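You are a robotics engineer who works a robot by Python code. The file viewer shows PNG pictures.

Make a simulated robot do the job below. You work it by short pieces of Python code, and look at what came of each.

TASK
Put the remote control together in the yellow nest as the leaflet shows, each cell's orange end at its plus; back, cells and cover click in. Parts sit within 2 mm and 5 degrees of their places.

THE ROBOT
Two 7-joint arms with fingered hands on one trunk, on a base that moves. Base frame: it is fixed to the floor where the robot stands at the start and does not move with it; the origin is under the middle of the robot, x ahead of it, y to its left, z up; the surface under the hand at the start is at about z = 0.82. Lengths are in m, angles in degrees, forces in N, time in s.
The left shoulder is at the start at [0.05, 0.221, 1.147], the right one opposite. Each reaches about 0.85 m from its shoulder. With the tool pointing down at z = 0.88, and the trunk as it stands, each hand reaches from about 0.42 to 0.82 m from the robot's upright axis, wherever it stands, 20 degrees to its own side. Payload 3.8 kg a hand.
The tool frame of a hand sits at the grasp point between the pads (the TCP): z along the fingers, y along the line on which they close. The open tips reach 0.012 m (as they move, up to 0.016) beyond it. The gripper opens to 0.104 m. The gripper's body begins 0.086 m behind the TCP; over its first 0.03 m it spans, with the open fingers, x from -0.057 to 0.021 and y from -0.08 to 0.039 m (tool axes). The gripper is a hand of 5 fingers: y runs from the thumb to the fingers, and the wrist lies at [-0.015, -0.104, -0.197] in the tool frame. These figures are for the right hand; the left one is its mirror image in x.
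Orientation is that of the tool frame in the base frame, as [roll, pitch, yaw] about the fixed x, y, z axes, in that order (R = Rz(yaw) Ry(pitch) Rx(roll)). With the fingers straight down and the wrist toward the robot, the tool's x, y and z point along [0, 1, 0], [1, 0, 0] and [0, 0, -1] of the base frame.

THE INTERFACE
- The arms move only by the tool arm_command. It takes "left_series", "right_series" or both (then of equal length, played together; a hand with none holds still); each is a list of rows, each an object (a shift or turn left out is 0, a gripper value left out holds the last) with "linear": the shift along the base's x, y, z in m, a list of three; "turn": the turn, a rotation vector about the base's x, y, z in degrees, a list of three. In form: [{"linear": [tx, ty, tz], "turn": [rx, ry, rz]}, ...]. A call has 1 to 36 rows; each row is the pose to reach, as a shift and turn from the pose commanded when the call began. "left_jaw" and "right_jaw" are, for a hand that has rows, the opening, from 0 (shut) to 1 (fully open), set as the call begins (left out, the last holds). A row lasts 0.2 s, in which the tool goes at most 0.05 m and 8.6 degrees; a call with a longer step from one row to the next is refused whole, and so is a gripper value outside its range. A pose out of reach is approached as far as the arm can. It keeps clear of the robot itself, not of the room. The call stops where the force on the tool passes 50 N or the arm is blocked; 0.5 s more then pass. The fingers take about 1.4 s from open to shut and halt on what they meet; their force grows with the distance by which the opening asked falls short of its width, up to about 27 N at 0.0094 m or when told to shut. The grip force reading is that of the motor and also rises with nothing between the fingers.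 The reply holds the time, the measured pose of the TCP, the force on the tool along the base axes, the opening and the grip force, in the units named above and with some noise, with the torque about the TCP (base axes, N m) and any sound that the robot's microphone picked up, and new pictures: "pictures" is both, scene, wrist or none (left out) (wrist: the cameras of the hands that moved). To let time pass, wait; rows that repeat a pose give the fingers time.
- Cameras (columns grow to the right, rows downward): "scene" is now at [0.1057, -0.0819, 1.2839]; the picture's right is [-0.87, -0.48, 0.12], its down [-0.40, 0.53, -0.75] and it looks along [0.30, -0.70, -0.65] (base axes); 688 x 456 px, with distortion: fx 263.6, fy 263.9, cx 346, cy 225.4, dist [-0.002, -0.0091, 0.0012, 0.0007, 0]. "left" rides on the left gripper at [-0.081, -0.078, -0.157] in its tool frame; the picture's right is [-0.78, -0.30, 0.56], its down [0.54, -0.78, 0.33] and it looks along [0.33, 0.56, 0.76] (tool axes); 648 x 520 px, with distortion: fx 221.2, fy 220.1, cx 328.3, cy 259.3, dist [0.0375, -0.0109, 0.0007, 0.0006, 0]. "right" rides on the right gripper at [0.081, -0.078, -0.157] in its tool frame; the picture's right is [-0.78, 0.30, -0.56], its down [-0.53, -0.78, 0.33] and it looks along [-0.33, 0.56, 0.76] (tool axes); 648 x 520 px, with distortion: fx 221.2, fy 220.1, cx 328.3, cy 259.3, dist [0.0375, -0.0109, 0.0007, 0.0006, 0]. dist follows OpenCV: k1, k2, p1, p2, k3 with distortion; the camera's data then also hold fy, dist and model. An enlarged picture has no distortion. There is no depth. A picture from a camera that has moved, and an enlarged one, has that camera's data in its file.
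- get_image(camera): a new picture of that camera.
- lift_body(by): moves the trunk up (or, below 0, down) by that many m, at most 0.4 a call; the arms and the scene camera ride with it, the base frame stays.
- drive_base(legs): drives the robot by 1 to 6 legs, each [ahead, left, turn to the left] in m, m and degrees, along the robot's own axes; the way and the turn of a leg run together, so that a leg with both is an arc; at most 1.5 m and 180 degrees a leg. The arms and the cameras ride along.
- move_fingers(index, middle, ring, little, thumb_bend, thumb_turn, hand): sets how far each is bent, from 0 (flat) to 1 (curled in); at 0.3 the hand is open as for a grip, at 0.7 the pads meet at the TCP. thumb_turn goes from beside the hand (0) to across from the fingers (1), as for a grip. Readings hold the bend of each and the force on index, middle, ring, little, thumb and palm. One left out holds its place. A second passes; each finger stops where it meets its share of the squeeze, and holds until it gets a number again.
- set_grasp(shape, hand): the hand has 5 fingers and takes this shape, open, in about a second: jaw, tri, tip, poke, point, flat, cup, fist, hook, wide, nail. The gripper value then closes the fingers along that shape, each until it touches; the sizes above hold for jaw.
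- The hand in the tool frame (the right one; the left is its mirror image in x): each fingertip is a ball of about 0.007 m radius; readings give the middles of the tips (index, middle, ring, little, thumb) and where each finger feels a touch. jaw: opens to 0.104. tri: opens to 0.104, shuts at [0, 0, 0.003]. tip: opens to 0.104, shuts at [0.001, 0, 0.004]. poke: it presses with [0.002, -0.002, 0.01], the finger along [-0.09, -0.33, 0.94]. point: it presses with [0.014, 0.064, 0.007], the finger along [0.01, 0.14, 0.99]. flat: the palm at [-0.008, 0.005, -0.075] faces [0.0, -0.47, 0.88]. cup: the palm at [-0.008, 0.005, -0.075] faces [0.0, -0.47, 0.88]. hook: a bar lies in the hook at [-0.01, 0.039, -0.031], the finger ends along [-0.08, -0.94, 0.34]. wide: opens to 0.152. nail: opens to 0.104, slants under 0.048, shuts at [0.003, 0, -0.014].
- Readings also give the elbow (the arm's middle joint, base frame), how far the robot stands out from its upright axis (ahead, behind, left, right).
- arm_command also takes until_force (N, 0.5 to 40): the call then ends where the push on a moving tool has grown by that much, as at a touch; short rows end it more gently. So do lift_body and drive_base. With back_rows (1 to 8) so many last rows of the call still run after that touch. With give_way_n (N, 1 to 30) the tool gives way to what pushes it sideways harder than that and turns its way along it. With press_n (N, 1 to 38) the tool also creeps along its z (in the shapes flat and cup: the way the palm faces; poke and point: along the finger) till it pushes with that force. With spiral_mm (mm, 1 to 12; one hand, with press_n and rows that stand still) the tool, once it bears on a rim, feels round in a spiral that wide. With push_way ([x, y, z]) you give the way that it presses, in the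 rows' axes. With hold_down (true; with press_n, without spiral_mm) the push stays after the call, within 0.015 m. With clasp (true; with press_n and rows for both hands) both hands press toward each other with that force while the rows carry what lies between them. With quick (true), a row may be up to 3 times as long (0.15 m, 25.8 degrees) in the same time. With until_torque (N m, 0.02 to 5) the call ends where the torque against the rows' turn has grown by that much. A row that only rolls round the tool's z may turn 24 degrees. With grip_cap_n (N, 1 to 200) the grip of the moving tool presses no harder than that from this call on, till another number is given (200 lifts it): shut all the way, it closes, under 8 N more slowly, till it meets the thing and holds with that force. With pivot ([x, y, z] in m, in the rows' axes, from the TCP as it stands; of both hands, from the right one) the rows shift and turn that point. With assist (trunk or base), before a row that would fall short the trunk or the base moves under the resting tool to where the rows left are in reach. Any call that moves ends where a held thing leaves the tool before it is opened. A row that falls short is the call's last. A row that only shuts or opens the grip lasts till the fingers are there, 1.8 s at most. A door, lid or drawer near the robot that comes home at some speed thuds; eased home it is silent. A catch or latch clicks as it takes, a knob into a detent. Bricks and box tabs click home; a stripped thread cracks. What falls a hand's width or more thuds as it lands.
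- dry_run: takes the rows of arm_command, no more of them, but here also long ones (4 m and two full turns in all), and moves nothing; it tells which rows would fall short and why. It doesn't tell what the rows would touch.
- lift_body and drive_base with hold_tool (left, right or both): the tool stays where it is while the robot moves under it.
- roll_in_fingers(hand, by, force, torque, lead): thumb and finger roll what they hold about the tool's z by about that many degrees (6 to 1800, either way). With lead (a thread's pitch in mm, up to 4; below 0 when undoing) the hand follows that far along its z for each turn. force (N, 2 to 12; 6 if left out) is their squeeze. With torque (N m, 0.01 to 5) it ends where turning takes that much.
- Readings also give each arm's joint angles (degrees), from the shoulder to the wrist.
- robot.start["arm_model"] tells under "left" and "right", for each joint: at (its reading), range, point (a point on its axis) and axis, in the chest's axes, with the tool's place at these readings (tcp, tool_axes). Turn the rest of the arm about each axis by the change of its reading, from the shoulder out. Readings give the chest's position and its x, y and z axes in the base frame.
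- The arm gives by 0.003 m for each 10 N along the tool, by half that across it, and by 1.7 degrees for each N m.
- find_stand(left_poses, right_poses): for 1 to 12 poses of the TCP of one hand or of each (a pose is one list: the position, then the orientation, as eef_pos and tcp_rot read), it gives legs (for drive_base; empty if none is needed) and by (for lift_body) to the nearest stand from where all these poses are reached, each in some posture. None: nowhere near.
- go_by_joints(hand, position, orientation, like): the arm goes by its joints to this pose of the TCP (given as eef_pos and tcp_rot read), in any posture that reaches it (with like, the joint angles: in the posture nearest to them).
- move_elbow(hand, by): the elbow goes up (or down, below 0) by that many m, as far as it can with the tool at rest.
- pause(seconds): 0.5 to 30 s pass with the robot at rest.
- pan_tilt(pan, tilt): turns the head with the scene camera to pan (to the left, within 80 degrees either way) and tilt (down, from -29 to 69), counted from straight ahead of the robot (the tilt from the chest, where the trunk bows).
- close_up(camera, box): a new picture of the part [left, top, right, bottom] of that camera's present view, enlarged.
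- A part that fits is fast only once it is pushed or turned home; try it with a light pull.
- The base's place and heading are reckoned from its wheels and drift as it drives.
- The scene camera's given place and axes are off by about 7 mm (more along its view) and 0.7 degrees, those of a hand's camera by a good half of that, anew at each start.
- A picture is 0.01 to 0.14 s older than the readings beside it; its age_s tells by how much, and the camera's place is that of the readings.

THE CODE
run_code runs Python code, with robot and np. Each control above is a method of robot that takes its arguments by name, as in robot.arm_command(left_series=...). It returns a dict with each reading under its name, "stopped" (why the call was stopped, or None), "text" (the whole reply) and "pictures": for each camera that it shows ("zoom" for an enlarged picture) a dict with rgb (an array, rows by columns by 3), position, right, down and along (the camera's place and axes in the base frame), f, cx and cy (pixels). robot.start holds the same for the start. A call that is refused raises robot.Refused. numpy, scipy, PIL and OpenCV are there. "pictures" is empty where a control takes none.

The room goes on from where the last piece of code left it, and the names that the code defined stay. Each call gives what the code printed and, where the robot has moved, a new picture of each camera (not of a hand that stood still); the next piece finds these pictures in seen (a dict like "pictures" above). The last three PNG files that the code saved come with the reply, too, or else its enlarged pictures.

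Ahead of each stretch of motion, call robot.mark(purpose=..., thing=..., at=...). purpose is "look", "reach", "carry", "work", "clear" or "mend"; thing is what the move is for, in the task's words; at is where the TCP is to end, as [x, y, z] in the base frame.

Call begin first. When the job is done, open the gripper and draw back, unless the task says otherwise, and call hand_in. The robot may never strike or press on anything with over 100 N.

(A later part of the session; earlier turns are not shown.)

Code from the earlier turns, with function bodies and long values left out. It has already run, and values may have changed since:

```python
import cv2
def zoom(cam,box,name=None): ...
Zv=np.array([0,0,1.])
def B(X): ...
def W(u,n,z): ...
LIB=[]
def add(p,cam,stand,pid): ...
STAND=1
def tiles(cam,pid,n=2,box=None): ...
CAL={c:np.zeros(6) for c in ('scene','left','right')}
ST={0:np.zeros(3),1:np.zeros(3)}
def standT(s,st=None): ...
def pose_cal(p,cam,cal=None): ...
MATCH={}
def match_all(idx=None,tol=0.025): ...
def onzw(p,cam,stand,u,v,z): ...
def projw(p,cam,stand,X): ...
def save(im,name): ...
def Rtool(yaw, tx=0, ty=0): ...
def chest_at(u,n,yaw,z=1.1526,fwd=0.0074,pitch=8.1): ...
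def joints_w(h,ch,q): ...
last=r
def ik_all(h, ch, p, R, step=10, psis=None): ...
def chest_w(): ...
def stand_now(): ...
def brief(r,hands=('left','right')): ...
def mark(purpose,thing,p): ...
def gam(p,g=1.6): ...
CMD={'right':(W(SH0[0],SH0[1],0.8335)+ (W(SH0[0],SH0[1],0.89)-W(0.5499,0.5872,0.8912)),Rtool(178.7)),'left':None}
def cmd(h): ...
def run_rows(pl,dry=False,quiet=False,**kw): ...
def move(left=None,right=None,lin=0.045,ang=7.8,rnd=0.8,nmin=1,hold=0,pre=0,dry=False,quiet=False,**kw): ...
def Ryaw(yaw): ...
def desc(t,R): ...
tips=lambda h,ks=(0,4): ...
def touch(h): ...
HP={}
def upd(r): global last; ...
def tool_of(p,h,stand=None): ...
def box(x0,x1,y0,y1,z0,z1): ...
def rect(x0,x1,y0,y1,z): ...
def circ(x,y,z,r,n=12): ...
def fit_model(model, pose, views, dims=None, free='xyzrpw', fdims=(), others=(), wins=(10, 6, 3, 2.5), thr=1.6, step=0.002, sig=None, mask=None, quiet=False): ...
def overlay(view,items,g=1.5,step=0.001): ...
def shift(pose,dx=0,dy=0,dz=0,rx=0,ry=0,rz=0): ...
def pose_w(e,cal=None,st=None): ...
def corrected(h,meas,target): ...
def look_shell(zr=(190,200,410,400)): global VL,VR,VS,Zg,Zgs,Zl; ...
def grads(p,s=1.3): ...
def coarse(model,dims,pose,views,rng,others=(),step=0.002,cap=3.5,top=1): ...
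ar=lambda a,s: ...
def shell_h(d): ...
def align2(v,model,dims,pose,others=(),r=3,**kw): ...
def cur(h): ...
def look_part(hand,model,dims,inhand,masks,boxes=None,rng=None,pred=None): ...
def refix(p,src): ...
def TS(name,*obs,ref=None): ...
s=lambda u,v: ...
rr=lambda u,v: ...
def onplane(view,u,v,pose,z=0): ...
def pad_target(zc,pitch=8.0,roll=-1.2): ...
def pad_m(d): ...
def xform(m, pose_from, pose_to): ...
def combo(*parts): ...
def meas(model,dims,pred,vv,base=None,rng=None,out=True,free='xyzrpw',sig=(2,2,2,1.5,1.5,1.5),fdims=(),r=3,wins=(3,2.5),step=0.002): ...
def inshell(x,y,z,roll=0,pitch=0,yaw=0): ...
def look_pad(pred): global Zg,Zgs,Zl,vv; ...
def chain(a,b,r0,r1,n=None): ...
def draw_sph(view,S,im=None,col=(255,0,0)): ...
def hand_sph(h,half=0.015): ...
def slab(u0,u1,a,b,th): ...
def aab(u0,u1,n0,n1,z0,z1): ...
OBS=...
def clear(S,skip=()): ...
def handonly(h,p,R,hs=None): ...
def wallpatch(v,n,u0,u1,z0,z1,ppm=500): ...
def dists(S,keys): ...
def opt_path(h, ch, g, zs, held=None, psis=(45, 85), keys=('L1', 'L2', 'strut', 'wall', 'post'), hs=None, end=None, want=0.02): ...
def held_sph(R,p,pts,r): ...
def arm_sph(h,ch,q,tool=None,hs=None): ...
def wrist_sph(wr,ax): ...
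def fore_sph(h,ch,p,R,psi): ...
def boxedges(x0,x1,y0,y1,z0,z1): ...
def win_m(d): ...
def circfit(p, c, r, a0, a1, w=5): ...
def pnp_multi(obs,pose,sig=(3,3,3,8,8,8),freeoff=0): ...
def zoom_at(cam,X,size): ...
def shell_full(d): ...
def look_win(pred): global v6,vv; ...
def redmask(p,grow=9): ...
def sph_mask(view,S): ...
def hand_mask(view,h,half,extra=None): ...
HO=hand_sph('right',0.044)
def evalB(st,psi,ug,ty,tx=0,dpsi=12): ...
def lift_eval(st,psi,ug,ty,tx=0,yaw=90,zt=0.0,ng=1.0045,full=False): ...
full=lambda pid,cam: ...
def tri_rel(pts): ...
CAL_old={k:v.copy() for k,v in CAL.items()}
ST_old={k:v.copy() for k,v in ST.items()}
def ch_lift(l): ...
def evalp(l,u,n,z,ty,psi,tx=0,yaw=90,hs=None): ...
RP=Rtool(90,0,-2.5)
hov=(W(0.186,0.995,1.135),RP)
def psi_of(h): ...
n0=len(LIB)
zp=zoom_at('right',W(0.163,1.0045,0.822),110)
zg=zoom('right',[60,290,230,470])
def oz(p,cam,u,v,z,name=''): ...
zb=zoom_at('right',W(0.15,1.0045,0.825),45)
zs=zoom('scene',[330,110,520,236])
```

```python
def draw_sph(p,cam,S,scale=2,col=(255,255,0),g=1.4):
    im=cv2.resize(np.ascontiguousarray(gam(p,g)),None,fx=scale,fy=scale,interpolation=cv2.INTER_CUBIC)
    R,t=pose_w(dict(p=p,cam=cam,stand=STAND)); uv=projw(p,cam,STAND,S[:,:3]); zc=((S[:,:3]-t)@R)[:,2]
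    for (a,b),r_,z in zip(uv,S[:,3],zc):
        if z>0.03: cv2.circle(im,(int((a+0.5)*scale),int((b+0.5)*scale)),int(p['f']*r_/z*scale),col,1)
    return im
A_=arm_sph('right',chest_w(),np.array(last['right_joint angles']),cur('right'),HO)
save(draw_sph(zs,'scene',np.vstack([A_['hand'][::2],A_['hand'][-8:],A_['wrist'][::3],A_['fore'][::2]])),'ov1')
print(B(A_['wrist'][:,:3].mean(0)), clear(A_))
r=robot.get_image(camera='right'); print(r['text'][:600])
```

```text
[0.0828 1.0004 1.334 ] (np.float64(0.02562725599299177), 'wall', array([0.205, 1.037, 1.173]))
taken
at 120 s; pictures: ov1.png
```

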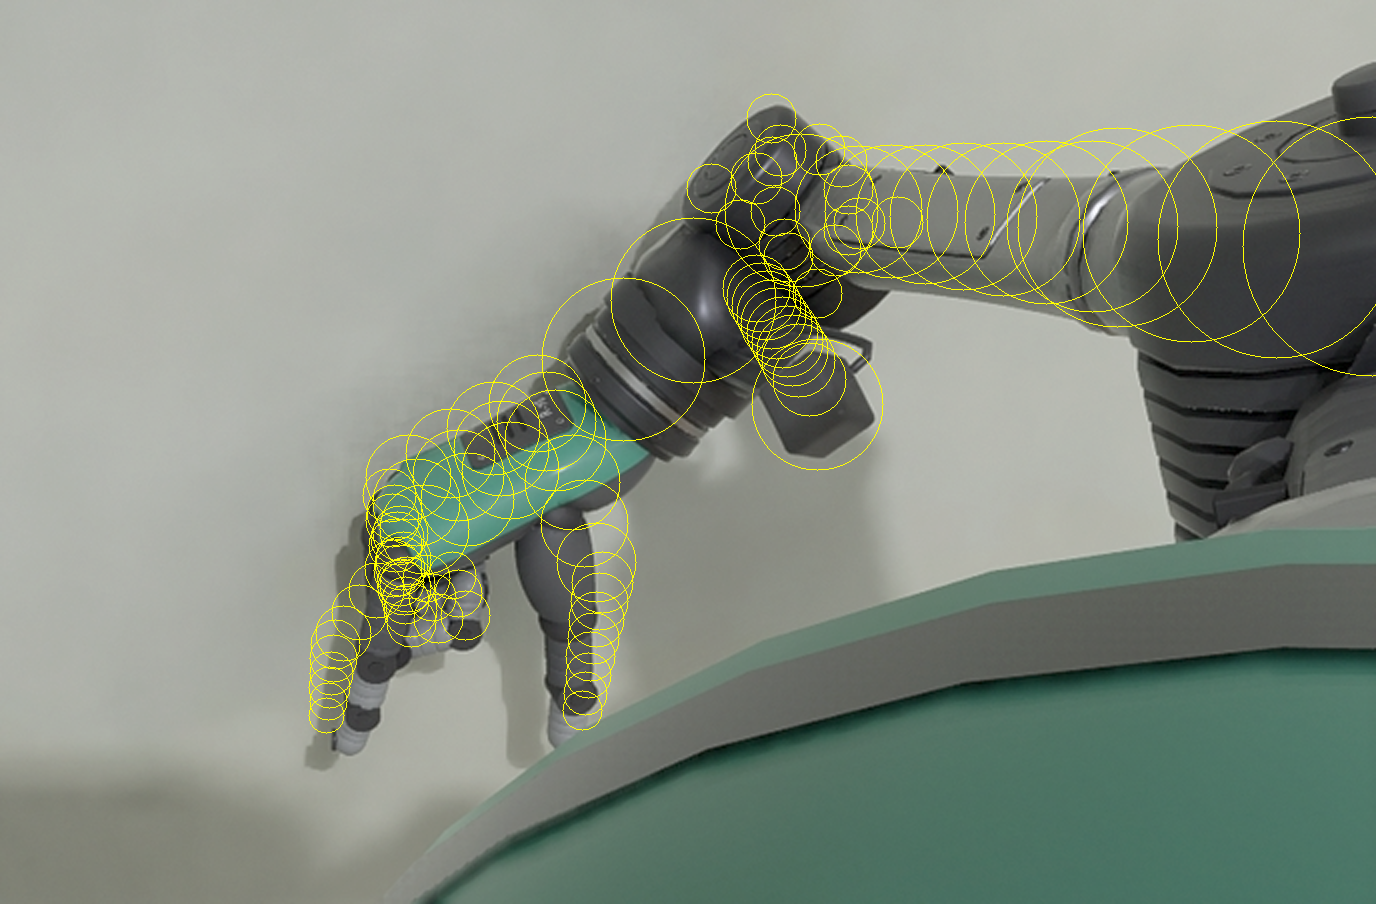

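```python
print(last['right_bend'],last['right_shape'])
r=upd(robot.pause(seconds=0.5)); print('\n'.join(l for l in r['text'].split('\n') if l.startswith('right')))
```

```text
[0.4, 1.0, 1.0, 1.0, 0.35, 0.98] tip
right_eef_pos: [0.5441, -0.8553, 1.1342]
right_tcp_rot: [-180.0, 2.2, 112.1]
right_wrist_force: [1.2, 0.2, -0.5]
right_mean force: [0.2, -0.1, 0.14]
right_ft_torque: [0.01, 0.0, 0.03]
right_gripper_width: 0.0943
right_grasp_force: 5.3
right_shape: tip
right_bend: [0.4, 1.0, 1.0, 1.0, 0.35, 0.98]
right_finger forces: [0.1, 0.0, 0.0, 0.0, 0.0, 0.1]
right_fingertips: [[0.001, 0.0404, 0.0074], [-0.0092, -0.0027, -0.0574], [-0.0244, -0.0053, -0.0643], [-0.0373, -0.0062, -0.0686], [-0.0006, -0.0475, 0.0042]]
right_joint angles: [49.8, 100.4, -75.0, 46.8, 150.4, -74.2, -94.2]
right_elbow: [0.3226, -0.6034, 1.3949]
at 121 s; pictures: scene
```

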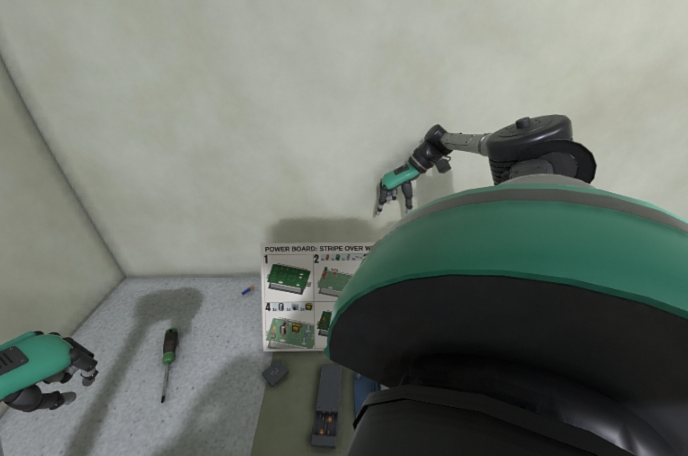

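```python
r=move(right=[(W(0.182,1.005,1.130),RP)],right_jaw=0.97,nmin=3,grip_cap_n=12)
touch('right'); print(psi_of('right'),last['right_bend'])
def chk(h='right',hs=None):
    A_=arm_sph(h,chest_w(),np.array(last[h+'_joint angles']),cur(h),HO if hs is None else hs)
    print('psi,L',np.round(psi_of(h),3),{k:[round(1000*dists(S,(o,)).min()) for o in ('L1','L2','wall')] for k,S in A_.items() if k in('hand','wrist','fore')},'all',clear(A_))
    return A_
chk()
if r['stopped'] is None and abs(B(cur('right')[0])[0]-0.182)<0.004:
    r=upd(robot.lift_body(by=-0.16)); CMD.update(left=None,right=None); brief(r); chk(); print(B(chest_w()[0]),last['chest axes'])
```

```text
t 121.6 stopped: None
  right [0.1818 1.0042 1.1296] yaw 90.2 tilt [ 0.  -2.2] F [-0.1 -0.4 -0.5] w 0.0984 g 0.1 ff [0.0, 0.0, 0.1, 0.1, 0.0, 0.0] 
     q [50.0, 95.7, -73.4, 38.1, 148.8, -77.9, -96.2] elb [0.092 0.688 1.381]
  > right joints allow a turn about the tool's z of: [110.0, -10.0]
right tips [[-0.0001, 0.0564, 0.003], [-0.0089, -0.003, -0.0483], [-0.025, -0.007, -0.0571], [-0.0359, -0.0077, -0.0624], [-0.0003, -0.0584, 0.0019]] []
(np.float64(113.18453951641472), np.float64(0.6054026652458881)) [0.31, 0.93, 0.96, 0.96, 0.33, 0.97]
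psi,L [113.185   0.605] {'hand': [91, 96, 14], 'wrist': [235, 216, 34], 'fore': [244, 233, 81]} all (np.float64(0.014236301057050104), 'wall', array([0.2  , 1.049, 1.167]))
t 124.1 stopped: None
  left [0.709  0.5174 0.9607] yaw -27.1 tilt [-7.2 13.6] F [-0.5  0.8  0.8] w 0.0101 g 0.1 ff [0.1, 0.0, 0.0, 0.0, 0.0, 0.0] 
     q [52.3, 20.5, -50.9, 98.7, 64.6, -67.9, -36.2] elb [0.684 0.081 1.036]
  right [0.1805 1.004  0.9718] yaw 90.1 tilt [-0.  -2.5] F [ 0.  -0.6  0.2] w 0.0983 g 0.1 ff [0.0, 0.0, 0.0, 0.1, 0.1, 0.0] 
     q [54.2, 100.3, -77.6, 42.5, 153.3, -76.8, -98.1] elb [0.091 0.687 1.23 ]
psi,L [117.928   0.599] {'hand': [42, 46, 15], 'wrist': [111, 72, 35], 'fore': [98, 78, 82]} all (np.float64(0.014659768499779357), 'wall', array([0.199, 1.048, 1.01 ]))
[0.3154 0.2224 1.2129] [[0.9905, -0.1123, -0.0787], [0.1127, 0.9936, 0.0], [0.0782, -0.0089, 0.9969]]
at 124 s; pictures: scene, right, left
```

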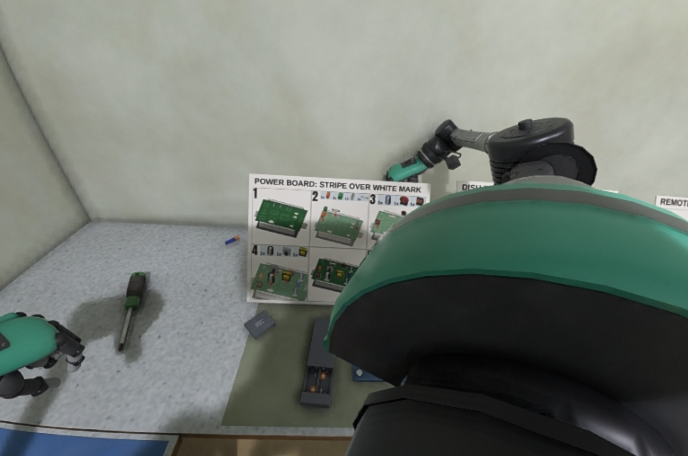

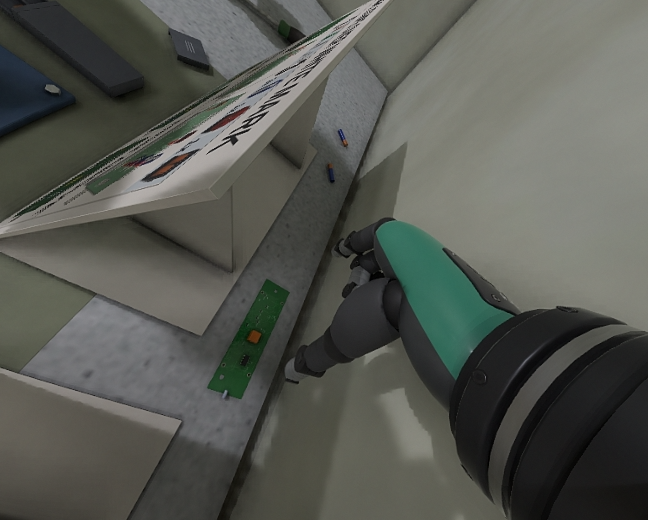

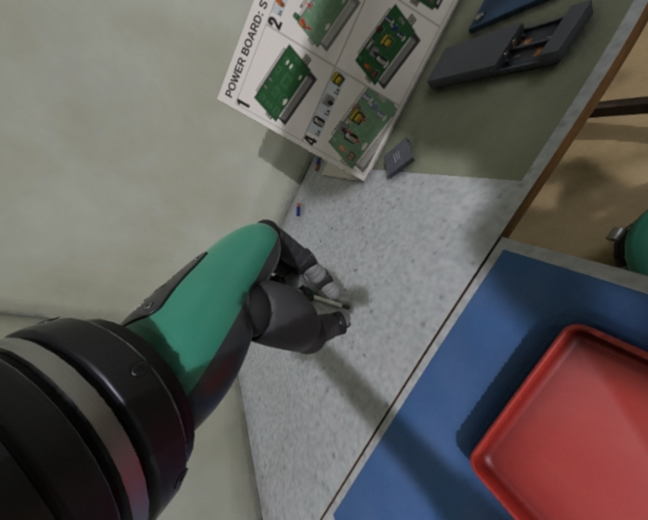

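```python
zs=zoom('scene',[390,110,520,196]); A_=chk()
im=draw_sph(zs,'scene',np.vstack([A_['hand'][-8:],A_['wrist'][::3],A_['fore'][::2]]))
for X in (W(0.1334,0.9105,1.085),W(0.0602,0.9367,1.085)):
    a,b=projw(zs,'scene',STAND,X)[0]; cv2.circle(im,(int(a*2+1),int(b*2+1)),4,(255,0,0),1)
save(im,'ov2')
zp2=zoom_at('right',W(0.163,1.0045,0.822),170); add(zp2,'right',STAND,'rp3'); save(gam(zp2,1.5),'pcb2')
zc=zoom('right',[290,115,390,195]); add(zc,'right',STAND,'rp3'); save(gam(zc,1.5),'cells2')
zcl=zoom('left',[270,145,370,225]); add(zcl,'left',STAND,'lp3')
zcs=zoom('scene',[190,215,290,281]); add(zcs,'scene',STAND,'sp3')
```

```text
psi,L [117.928   0.599] {'hand': [42, 46, 15], 'wrist': [111, 72, 35], 'fore': [98, 78, 82]} all (np.float64(0.014659768499779357), 'wall', array([0.199, 1.048, 1.01 ]))
at 124 s; pictures: ov2.png, pcb2.png, cells2.png
```

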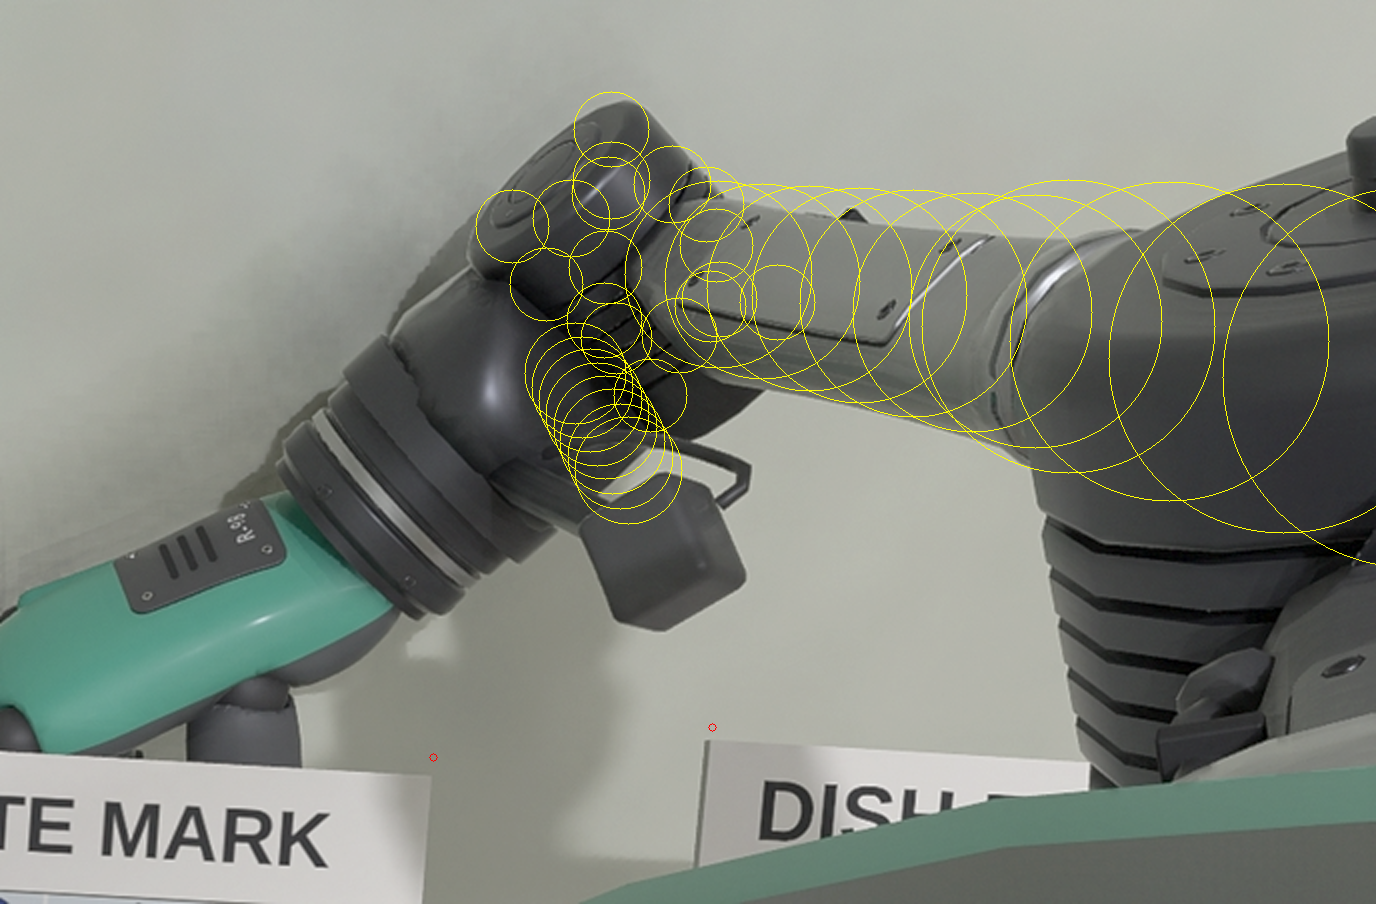

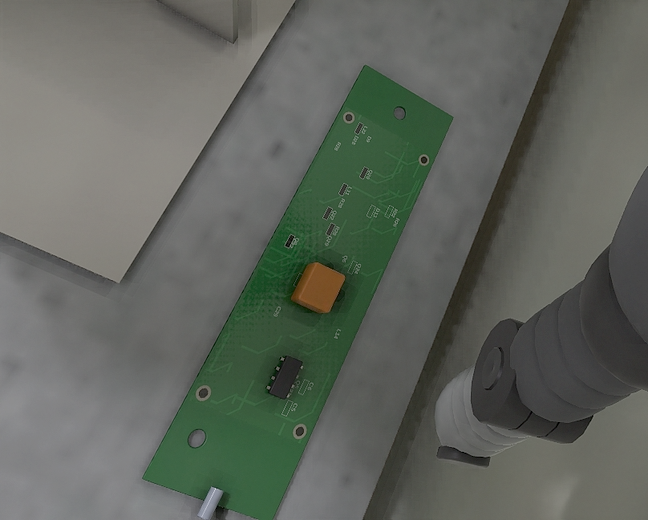

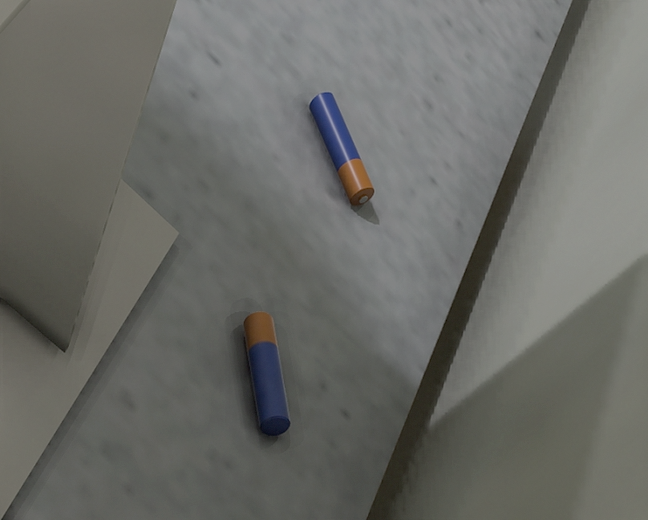

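```python
OBS['L1'][0][0]-=0.0006; OBS['L2'][0][0]+=0.001
def ch_l(l):
    # from readings: l=0.22: pitch 0, l=0.06: 4.5, l=0: 8.1
    pit=np.interp(l,[0,0.06,0.22],[8.1,4.5,0]); fw=np.interp(l,[0,0.06,0.22],[0.0074,-0.0087,-0.0315])
    return chest_at(*stand_now(),z=1.1526+l,fwd=fw,pitch=pit)
print(B(ch_l(0.06)[0]),B(chest_w()[0]))
def ev2(l,u,z,psi,n=1.006,ty=-2.5):
    c=ch_l(l); R=Rtool(90,0,ty); p=W(u,n,z); o=[q for a,q in ik_all('right',c,p,R,psis=(psi,)) if q[5]<0]
    if not o: return None
    q=o[0]; A_=arm_sph('right',c,q,(p,R),HO); F=np.vstack([A_['wrist'],A_['fore']])
    return [round(1000*dists(S,(k,)).min()) for S in (A_['hand'],F) for k in ('L1','L2')],round(q[3]),round(q[4])
for z in (0.917,0.905,0.895,0.885,0.87,0.85,0.834):
    print(z,[(u,ev2(0.005,u,z,118)[0]) for u in (0.18,0.185,0.19,0.195)],ev2(0.005,0.19,z,118)[1:])
print([(ps,ev2(0.005,0.191,0.86,ps),ev2(0.005,0.191,0.834,ps)) for ps in (90,105,125)])
```

```text
[0.3146 0.2239 1.2126] [0.3154 0.2224 1.2129]
0.917 [(0.18, [17, 19, 56, 27]), (0.185, [12, 23, 54, 28]), (0.19, [7, 28, 52, 30]), (0.195, [2, 32, 49, 32])] (45, 153)
0.905 [(0.18, [18, 16, 50, 17]), (0.185, [13, 21, 47, 19]), (0.19, [8, 26, 45, 21]), (0.195, [3, 31, 42, 23])] (45, 153)
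0.895 [(0.18, [19, 15, 45, 9]), (0.185, [14, 20, 42, 11]), (0.19, [9, 25, 39, 14]), (0.195, [4, 30, 37, 17])] (44, 153)
0.885 [(0.18, [20, 14, 41, 2]), (0.185, [16, 19, 38, 5]), (0.19, [11, 24, 35, 8]), (0.195, [7, 29, 32, 11])] (44, 153)
0.87 [(0.18, [24, 14, 37, -5]), (0.185, [19, 19, 33, -1]), (0.19, [15, 24, 30, 3]), (0.195, [11, 29, 27, 7])] (42, 153)
0.85 [(0.18, [29, 15, 34, -4]), (0.185, [26, 20, 30, -1]), (0.19, [22, 25, 27, 3]), (0.195, [19, 30, 24, 7])] (40, 153)
0.834 [(0.18, [35, 18, 31, -3]), (0.185, [31, 23, 28, 1]), (0.19, [28, 27, 25, 4]), (0.195, [26, 32, 22, 8])] (38, 153)
[(90, ([18, 25, 30, 1], 41, 125), ([28, 28, 28, 2], 38, 124)), (105, ([18, 25, 30, 1], 41, 139), ([28, 28, 27, 3], 38, 139)), (125, ([18, 25, 26, 5], 41, 160), ([28, 28, 23, 6], 38, 160))]
at 124 s; pictures: none, as the robot has not moved
```

```python
for uv in ((366,65),(453,117),(142,479)): oz(zp2,'right',*uv,0.8213,'corner')
oz(zp2,'right',399.5,112.5,0.8213,'hole'); oz(zp2,'right',196.5,438,0.8213,'hole'); oz(zp2,'right',322,287,0.8303,'block')
for nm,uv in (('c1 blue',(321,99)),('c1 orange',(362,197)),('c2 orange',(257,319)),('c2 blue',(275,425))): oz(zc,'right',*uv,0.825,nm)
r=upd(robot.lift_body(by=-0.055)); CMD.update(left=None,right=None); brief(r); A_=chk(); print(B(chest_w()[0]),last['chest axes'])
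zs=zoom('scene',[390,125,520,211])
im=draw_sph(zs,'scene',np.vstack([A_['wrist'][::3],A_['fore'][::2]]))
for X in (W(0.1334,0.9105,1.085),W(0.0602,0.9367,1.085)):
    a,b=projw(zs,'scene',STAND,X)[0]; cv2.circle(im,(int(a*2+1),int(b*2+1)),4,(255,0,0),1)
save(im,'ov2')
```

```text
corner [233.1 985.8 821.3]
corner [ 233.4 1026.2  821.3]
corner [ 89.6 986.4 821.3]
hole [ 223.7 1005.8  821.3]
hole [103.4 994.9 821.3]
block [ 154.6 1006.3  830.3]
c1 blue [670.  965.8 825. ]
c1 orange [641.2 997.9 825. ]
c2 orange [537.6 985.  825. ]
c2 blue [ 501.5 1007.2  825. ]
t 125.3 stopped: None
  left [0.709  0.5173 0.9041] yaw -27.1 tilt [-7.2 13.6] F [ 0.6  0.9 -0.8] w 0.0101 g 0.1 ff [0.0, 0.0, 0.1, 0.0, 0.0, 0.0] 
     q [52.7, 20.3, -48.9, 102.6, 62.1, -70.3, -34.6] elb [0.696 0.085 0.963]
  right [0.1815 1.0038 0.9162] yaw 90.1 tilt [-0.1 -2.5] F [1.  0.8 0. ] w 0.0983 g 0.1 ff [0.0, 0.0, 0.0, 0.0, 0.1, 0.0] 
     q [67.5, 102.9, -84.6, 45.0, 150.2, -77.5, -97.6] elb [0.097 0.69  1.173]
psi,L [114.834   0.596] {'hand': [16, 20, 15], 'wrist': [88, 41, 35], 'fore': [57, 27, 82]} all (np.float64(0.014801493540486332), 'wall', array([0.2  , 1.048, 0.954]))
[0.3291 0.2312 1.1581] [[0.9844, -0.1116, -0.1359], [0.1126, 0.9936, 0.0], [0.1351, -0.0153, 0.9907]]
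at 125 s; pictures: scene, right, left, ov2.png
```

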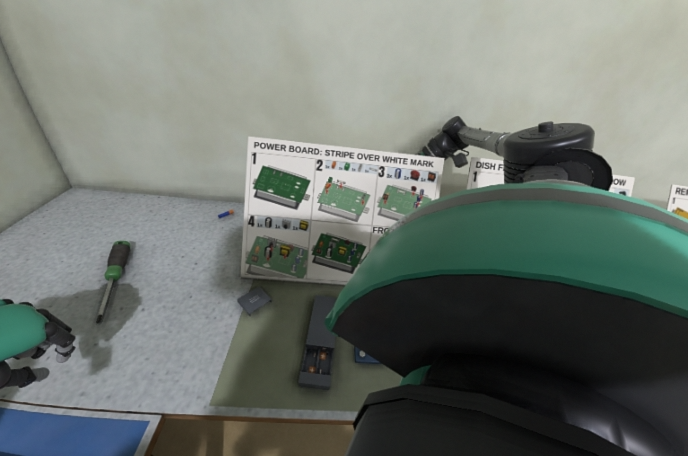

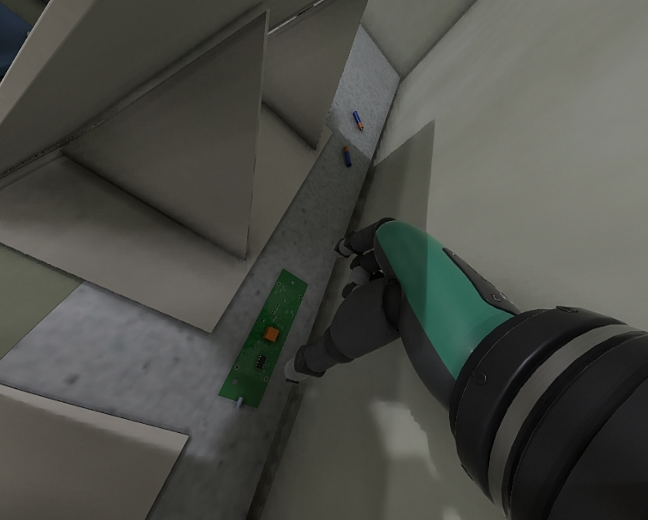

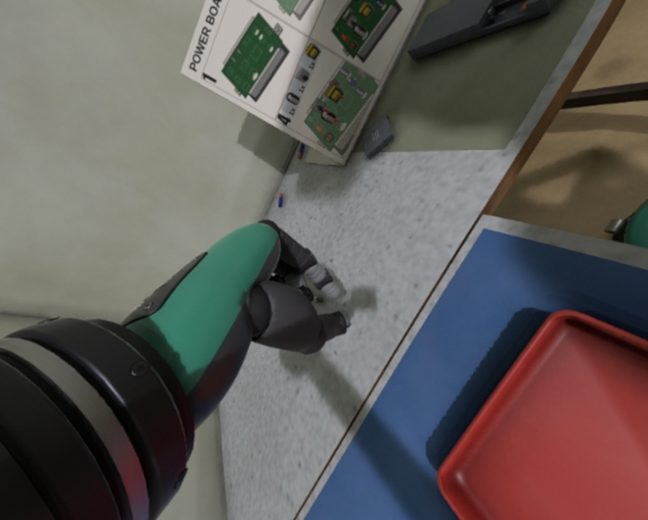

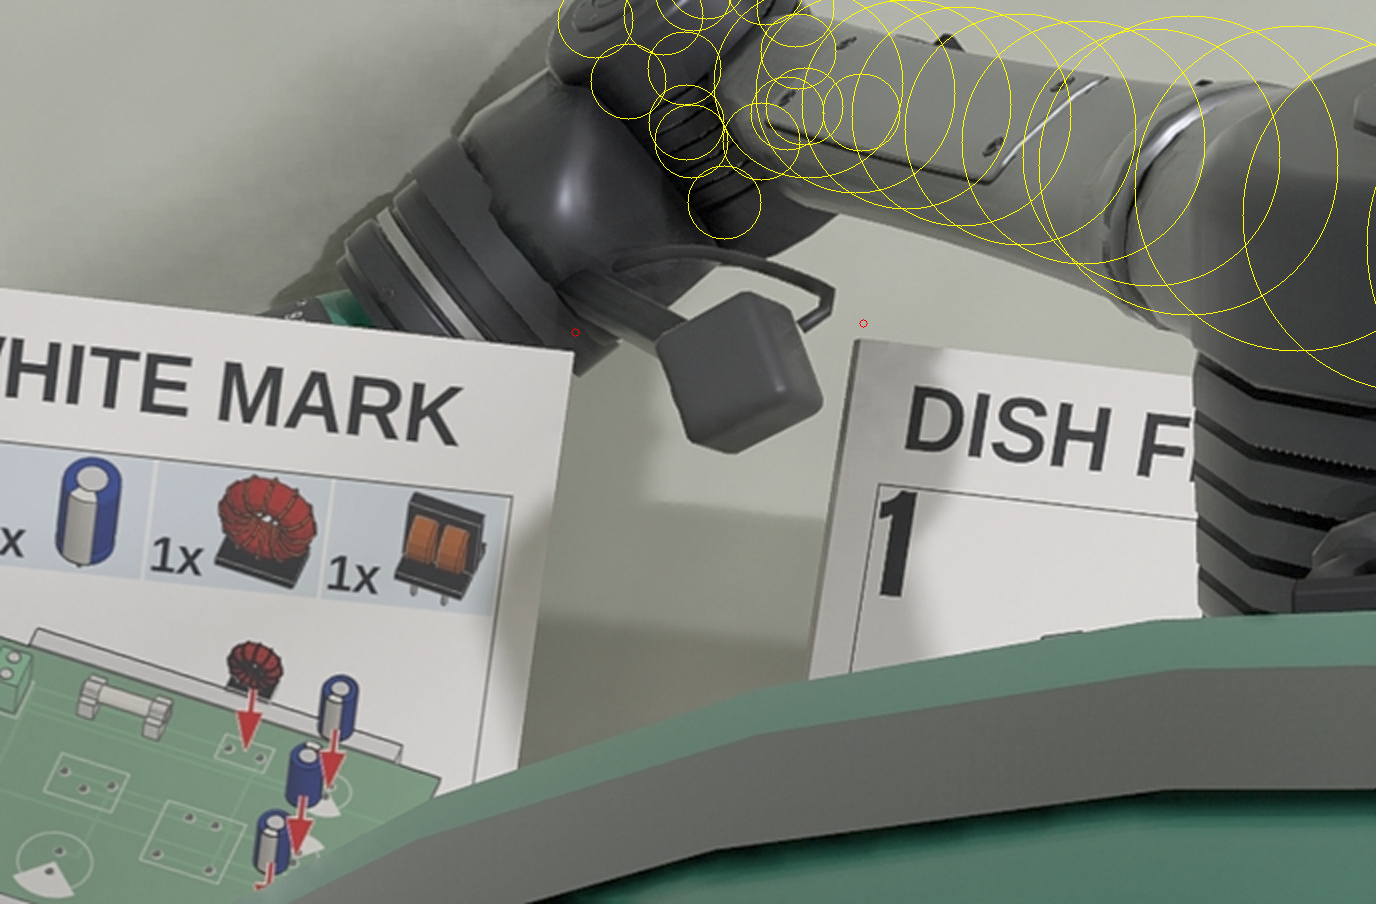

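```python
r=move(right=[(W(0.189,1.0055,0.898),RP),(W(0.195,1.006,0.882),RP),(W(0.1955,1.006,0.858),RP)],lin=0.015,until_force=4)
A_=chk(); touch('right')
zs=zoom('scene',[420,125,520,191])
im=draw_sph(zs,'scene',np.vstack([A_['wrist'][::3],A_['fore'][::2]]))
for X in (W(0.1334,0.9105,1.085),W(0.0602,0.9367,1.085)):
    a,b=projw(zs,'scene',STAND,X)[0]; cv2.circle(im,(int(a*2+1),int(b*2+1)),4,(255,0,0),1)
save(im,'ov2')
zp3=zoom_at('right',W(0.163,1.0045,0.822),240); save(gam(zp3,1.7),'pcb3')
zb3=zoom_at('right',W(0.146,1.006,0.835),90); save(gam(zb3,1.7),'blk3')
```

```text
t 128.3 stopped: None
  right [0.1948 1.0056 0.8566] yaw 90.1 tilt [ 0.1 -2.4] F [-0.2  0.   0.5] w 0.0983 g 0.1 ff [0.1, 0.0, 0.0, 0.0, 0.0, 0.0] 
     q [67.0, 97.5, -95.3, 42.3, 159.9, -71.8, -103.6] elb [0.112 0.699 1.152]
  > right joints allow a turn about the tool's z of: [120.0, -10.0]
psi,L [125.039   0.6  ] {'hand': [16, 29, 13], 'wrist': [78, 51, 30], 'fore': [23, 8, 79]} all (np.float64(0.008159129244106545), 'L2', array([0.09 , 0.934, 1.085]))
right tips [[-0.0001, 0.0564, 0.003], [-0.0089, -0.003, -0.0483], [-0.0247, -0.0069, -0.0563], [-0.0359, -0.0077, -0.0624], [-0.0003, -0.0584, 0.0019]] []
at 128 s; pictures: scene, right, ov2.png, pcb3.png, blk3.png
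```

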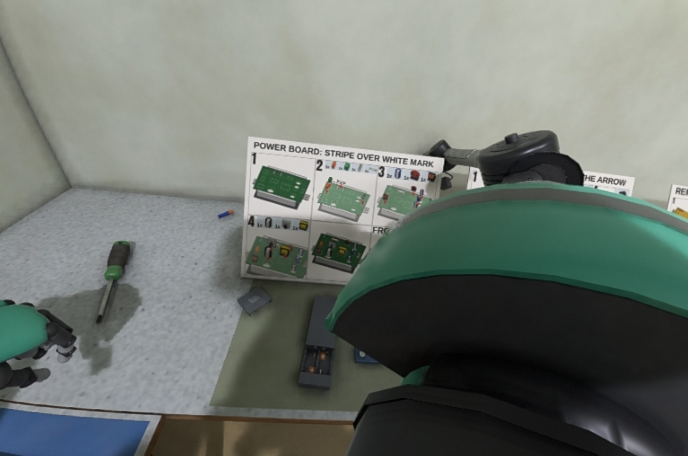

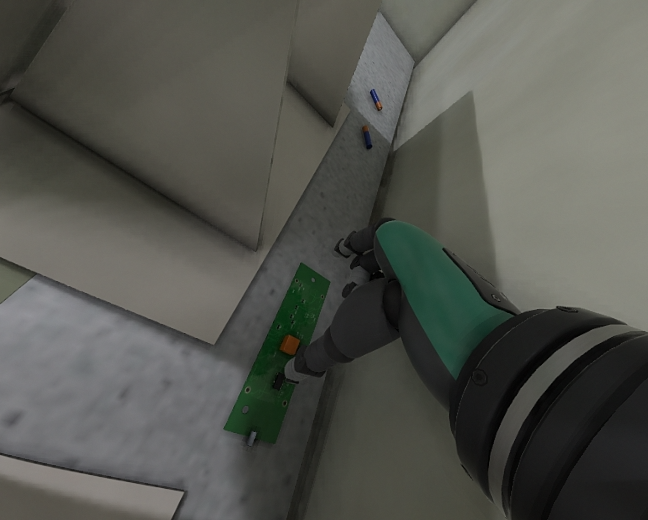

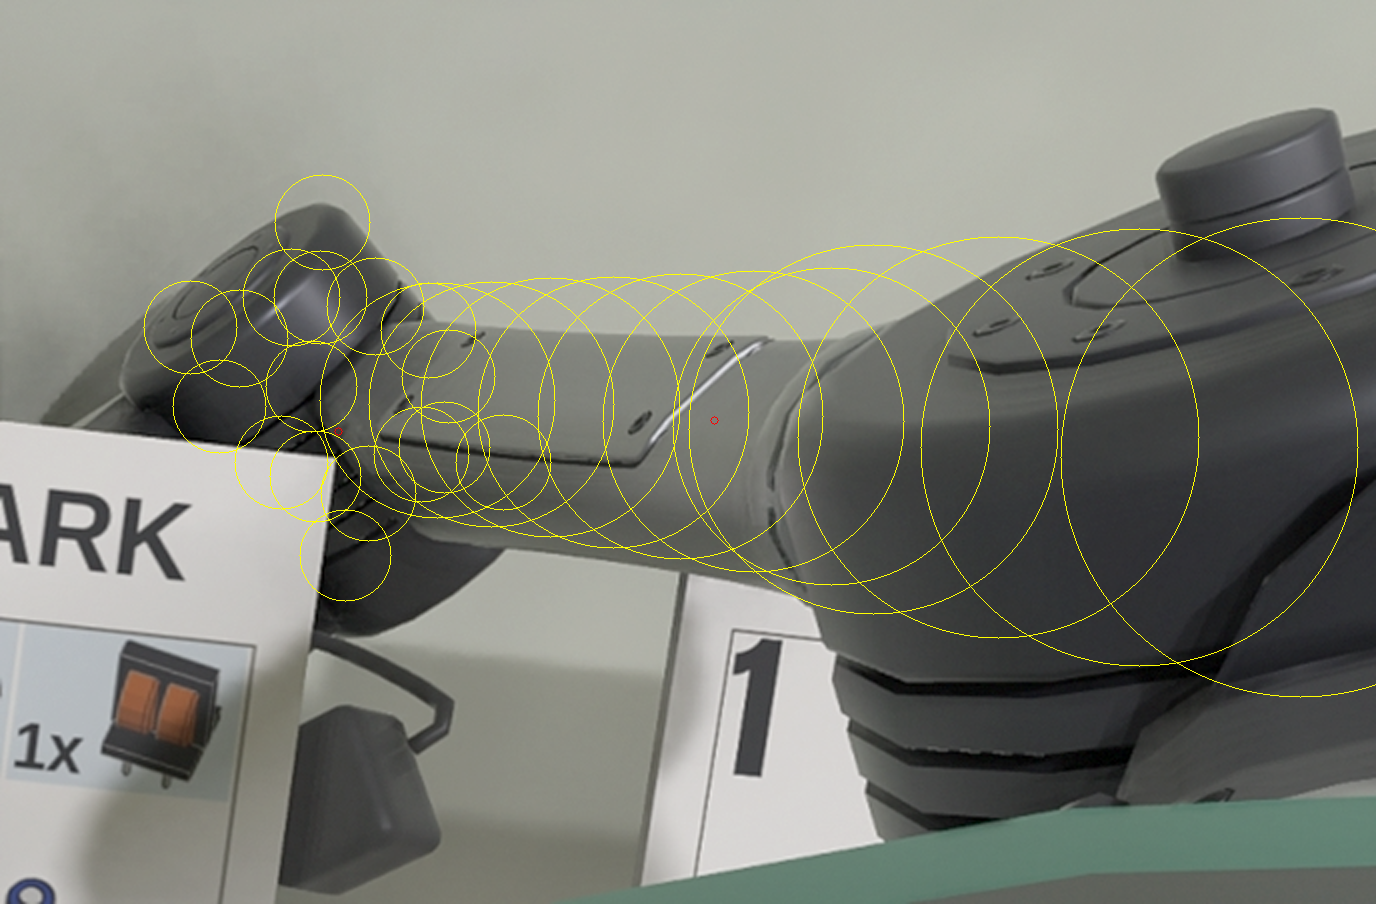

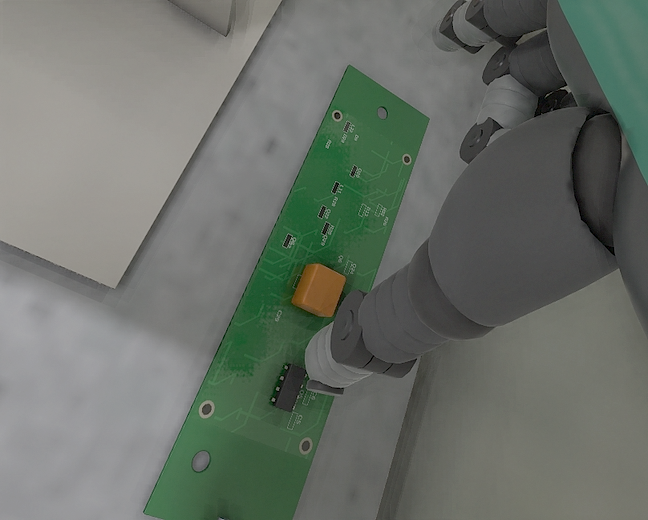

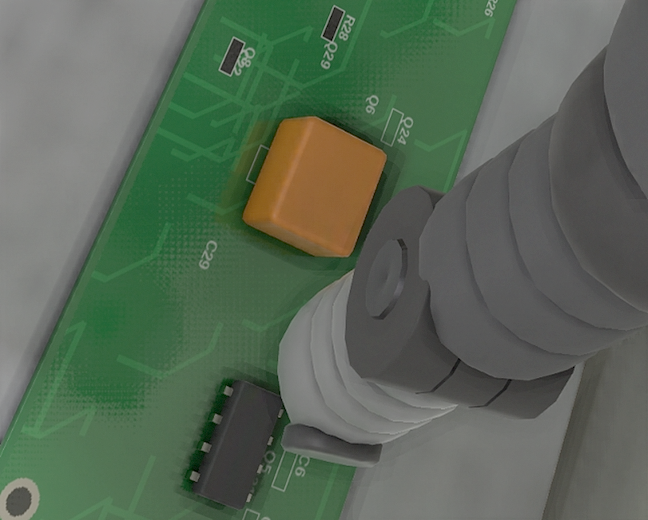

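```python
def pcb_m(d):
    L,Wd,th=d['L'],d['Wd'],d['th']; S=rect(-L,L,-Wd,Wd,th)+circ(d['h1'],d['h1y'],th,d['r'])+circ(d['h2'],d['h2y'],th,d['r'])
    bx=(d['bx']-d['bl'],d['bx']+d['bl'],d['by']-d['bw'],d['by']+d['bw'],th,th+d['bh'])
    return S+boxedges(*bx),[box(-L,L,-Wd,Wd,0,th),box(*bx)]
PD=dict(L=71.8,Wd=20.3,th=1.6,h1=58.2,h1y=-11.3,h2=-62.3,h2y=0,r=2.2,bx=6.8,by=0,bl=6.3,bw=5.3,bh=9)
PCB=(W(0.1614,1.0062,0.8197),Ryaw(-90.1))
print(desc(*PCB),B(PCB[1].T))
vs=[(z_,'right',STAND) for z_ in (zp2,zp3,zb3)]
hand_mask(vs[1],'right',0.049); hand_mask(vs[2],'right',0.049)
for v in vs[:2]:
    ps,d=fit_model(pcb_m,PCB,[v],PD,free='xyw',fdims=('L','Wd','h1','h1y','h2','h2y','r'),wins=(6,4,2.5),step=0.001)
    save(overlay(v,[(pcb_m(d),ps)]),'a' if v is vs[0] else 'b')
```

```text
[ 161.4 1006.2  819.7] yaw -90.10 pitch(x end up) -0.0 roll(y side up) 0.0 [[-1.     -0.0017 -0.    ]
 [-0.0017  1.      0.    ]
 [ 0.      0.      1.    ]]
fit [ 161.6 1006.2  819.7] yaw -89.50 pitch(x end up) 0.0 roll(y side up) 0.0 {'L': np.float64(71.86), 'Wd': np.float64(20.79), 'h1': np.float64(58.04), 'h1y': np.float64(-11.74), 'h2': np.float64(-61.86), 'h2y': np.float64(0.03), 'r': np.float64(2.13)} n 467 inl 0.94 med 0.08
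fit [ 161.3 1005.   819.7] yaw -89.58 pitch(x end up) 0.0 roll(y side up) 0.0 {'L': np.float64(71.24), 'Wd': np.float64(20.58), 'h1': np.float64(57.37), 'h1y': np.float64(-11.62), 'h2': np.float64(-61.65), 'h2y': np.float64(0.25), 'r': np.float64(2.21)} n 396 inl 0.93 med 0.06
at 128 s; pictures: a.png, b.png
```

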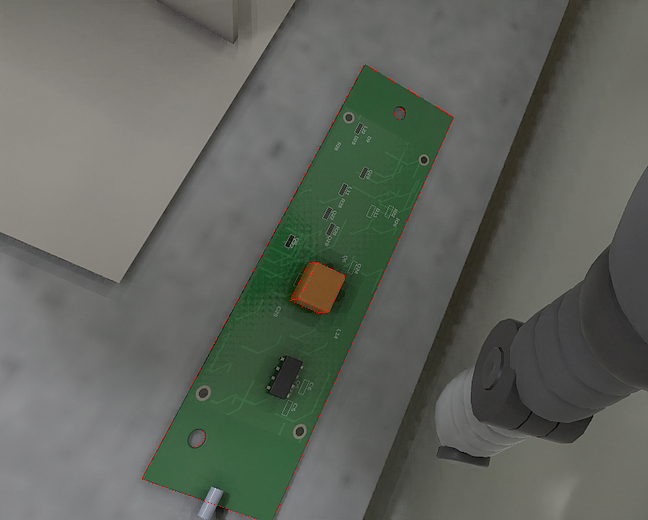

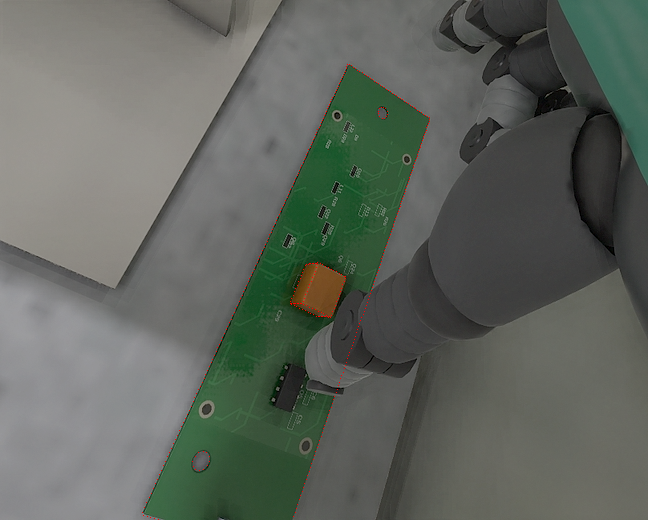

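```python
CAL_new={k:v.copy() for k,v in CAL.items()}
def cam_in_tool(h,cal):
    p=HP[h]; R,t=pose_cal(p,h,cal); a,Ra=tool_of(p,h); Rs,ts=standT(STAND); R=Rs@R;t=Rs@t+ts
    return Ra.T@R,Ra.T@(t-a)
for nm,cal in (('old',CAL_old),('new',CAL_new),('zero',{k:np.zeros(6) for k in CAL})):
    R,t=cam_in_tool('right',cal); out=[]
    for k in (0,4):
        Xc=(np.array(last['right_fingertips'][k])-t)@R
        for z_ in (zp3,zb3): out.append((np.array([z_['f']*Xc[0]/Xc[2]+z_['cx'],z_['f']*Xc[1]/Xc[2]+z_['cy'],z_['f']*0.007/Xc[2]])).round(1))
    print(nm,(t*1000).round(1),out)
zt=zoom('right',[278,345,322,385]); save(gam(zt,1.7),'thumb')
for nm,cal in (('old',CAL_old),('new',CAL_new),('zero',{k:np.zeros(6) for k in CAL})):
    R,t=cam_in_tool('right',cal); Xc=(np.array(last['right_fingertips'][4])-t)@R; print(nm,zt['f']*Xc[:2]/Xc[2]+[zt['cx'],zt['cy']],zt['f']*0.007/Xc[2])
```

```text
old [  78.   -78.3 -159.3] [array([452.7,  33.1,  18.8]), array([ 668.6, -491.7,   49.7]), array([338. , 358.9,  26.4]), array([365.8, 368.9,  69.8])]
new [  78.5  -77.5 -157.1] [array([456.6,  32. ,  19. ]), array([ 678.8, -494.6,   50.2]), array([342.5, 361.8,  26.7]), array([377.6, 376.7,  70.6])]
zero [  81.2  -78.  -157.5] [array([459.9,  37.3,  18.9]), array([ 687.6, -480.5,   49.8]), array([348.9, 366.1,  26.5]), array([394.6, 388. ,  70.1])]
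old [283.0104 333.0151] 127.7121144182298
new [304.6126 347.1744] 129.2024292055234
zero [335.7713 367.8569] 128.24876514427334
at 128 s; pictures: thumb.png
```

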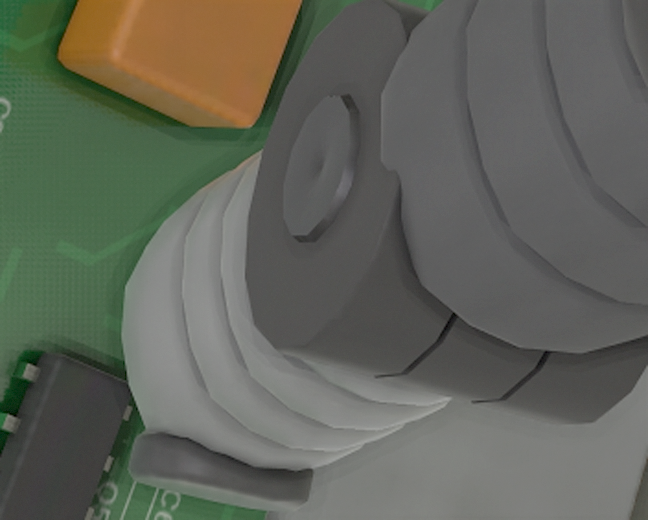

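```python
for k in CAL: CAL[k]=CAL_old[k].copy()
for k in (1,2,3): ST[k]=ST_old[k].copy()
for v in vs[:2]:
    ps,d=fit_model(pcb_m,PCB,[v],PD,free='xyw',fdims=('L','Wd','h1','h1y','h2','h2y','r'),wins=(8,4,2.5),step=0.001)
s=121.7/(d['h1']-d['h2']); print('scale',s)
ps3,d3=fit_model(pcb_m,ps,vs[1:],d,free='xyw',fdims=('bx','by','bl','bw','bh'),wins=(8,4,2.5),step=0.0007)
save(overlay(vs[2],[(pcb_m(d3),ps3)],step=0.0004),'a')
print('tcp',B(cur('right')[0]),B(tool_of(HP['right'],'right')[0]),B(tool_of(zp3,'right')[0]),B(tool_of(zb3,'right')[0]),'cmd',B(cmd('right')[0]),'tips',[B(t) for t in tips('right')])
print('block',B(shift(ps3,d3['bx'],d3['by'],1.6+d3['bh'])[0]))
```

```text
fit [ 161.7 1007.   819.7] yaw -89.40 pitch(x end up) 0.0 roll(y side up) 0.0 {'L': np.float64(72.41), 'Wd': np.float64(20.94), 'h1': np.float64(58.48), 'h1y': np.float64(-11.83), 'h2': np.float64(-62.36), 'h2y': np.float64(0.03), 'r': np.float64(2.15)} n 467 inl 0.93 med 0.08
fit [ 161.3 1006.3  819.7] yaw -89.49 pitch(x end up) 0.0 roll(y side up) 0.0 {'L': np.float64(72.22), 'Wd': np.float64(20.82), 'h1': np.float64(57.99), 'h1y': np.float64(-11.75), 'h2': np.float64(-62.29), 'h2y': np.float64(0.29), 'r': np.float64(2.22)} n 397 inl 0.93 med 0.06
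scale 1.011798622409406
fit [ 161.3 1006.4  819.7] yaw -89.47 pitch(x end up) 0.0 roll(y side up) 0.0 {'bx': np.float64(6.63), 'by': np.float64(0.57), 'bl': np.float64(6.34), 'bw': np.float64(5.73), 'bh': np.float64(8.04)} n 789 inl 0.95 med 0.22
tcp [0.1948 1.0056 0.8566] [0.1937 1.0058 0.8565] [0.1937 1.0058 0.8565] [0.1937 1.0058 0.8565] cmd [0.1955 1.006  0.858 ] tips [array([0.2512, 1.0058, 0.8536]), array([0.1364, 1.0062, 0.8549])]
block [0.1547 1.007  0.8293]
at 128 s; pictures: a.png
```

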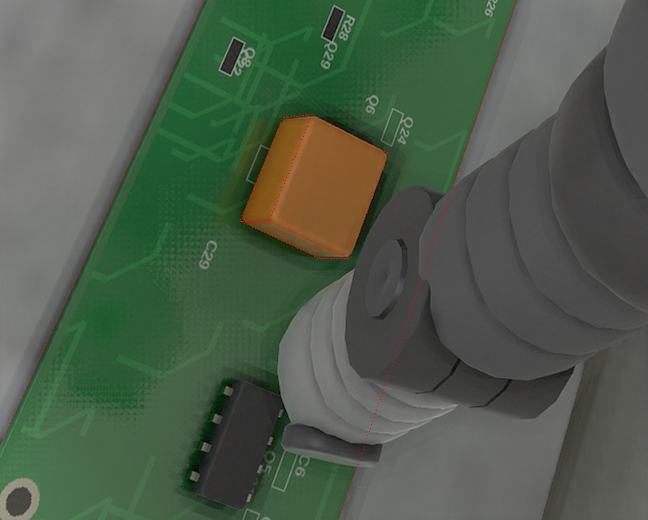

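```python
PD=dict(d3); 
for k in ('L','Wd','h1','h1y','h2','h2y'): PD[k]=float(d3[k])*1.008
PD.update(by=0.2,bl=6.4,bw=5.8,bh=8.5)
p0,R0=cmd('right')
rows=[(W(0.1955,1.0066,0.853),RP),(W(0.1955,1.0074,0.848),RP),(W(0.1955,1.0078,0.843),RP),(W(0.1955,1.0078,0.840),RP)]+[(W(0.1955,1.0078,z),RP) for z in np.arange(0.838,0.8275,-0.001)]
r=run_rows({'right':rows},right_jaw=0.885,until_force=1.5)
A_=chk(); touch('right')
zb4=zoom_at('right',W(0.146,1.006,0.826),100); save(gam(zb4,1.7),'blk4')
zp4=zoom_at('right',W(0.165,1.0045,0.822),270); save(gam(zp4,1.7),'pcb4')
```

```text
t 131.4 stopped: stopped in row 13 (right hand): the force on the tool changed by as much as was asked; the commanded pose now lies on the row's line, as far along as the tool got
  right [0.1955 1.0075 0.8317] yaw 90.1 tilt [ 0.3 -2.5] F [ 0.2 -0.3  1.5] w 0.0932 g 0.1 ff [0.0, 0.0, 0.0, 0.1, 2.0, 0.1] 
     q [77.4, 93.4, -110.5, 37.2, 164.5, -71.6, -106.9] elb [0.125 0.704 1.137]
  > right joints allow a turn about the tool's z of: [70.0, 0.0]
  > stopped in row 13 (right hand): the force on the tool changed by as much as was asked; the commanded pose now lies on the row's line, as far along as the tool got
psi,L [129.528   0.607] {'hand': [27, 34, 11], 'wrist': [86, 64, 27], 'fore': [16, 12, 76]} all (np.float64(0.011092949792171247), 'wall', array([0.214, 1.052, 0.87 ]))
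right tips [[-0.0002, 0.0534, 0.0036], [-0.0091, -0.0029, -0.0471], [-0.0254, -0.0075, -0.0552], [-0.0359, -0.0077, -0.0624], [0.0005, -0.0538, 0.003]] ['right_touch: [-, -, -, -, [-0.0003, -0.0538, 0.0088]]']
at 131 s; pictures: scene, right, blk4.png, pcb4.png
```

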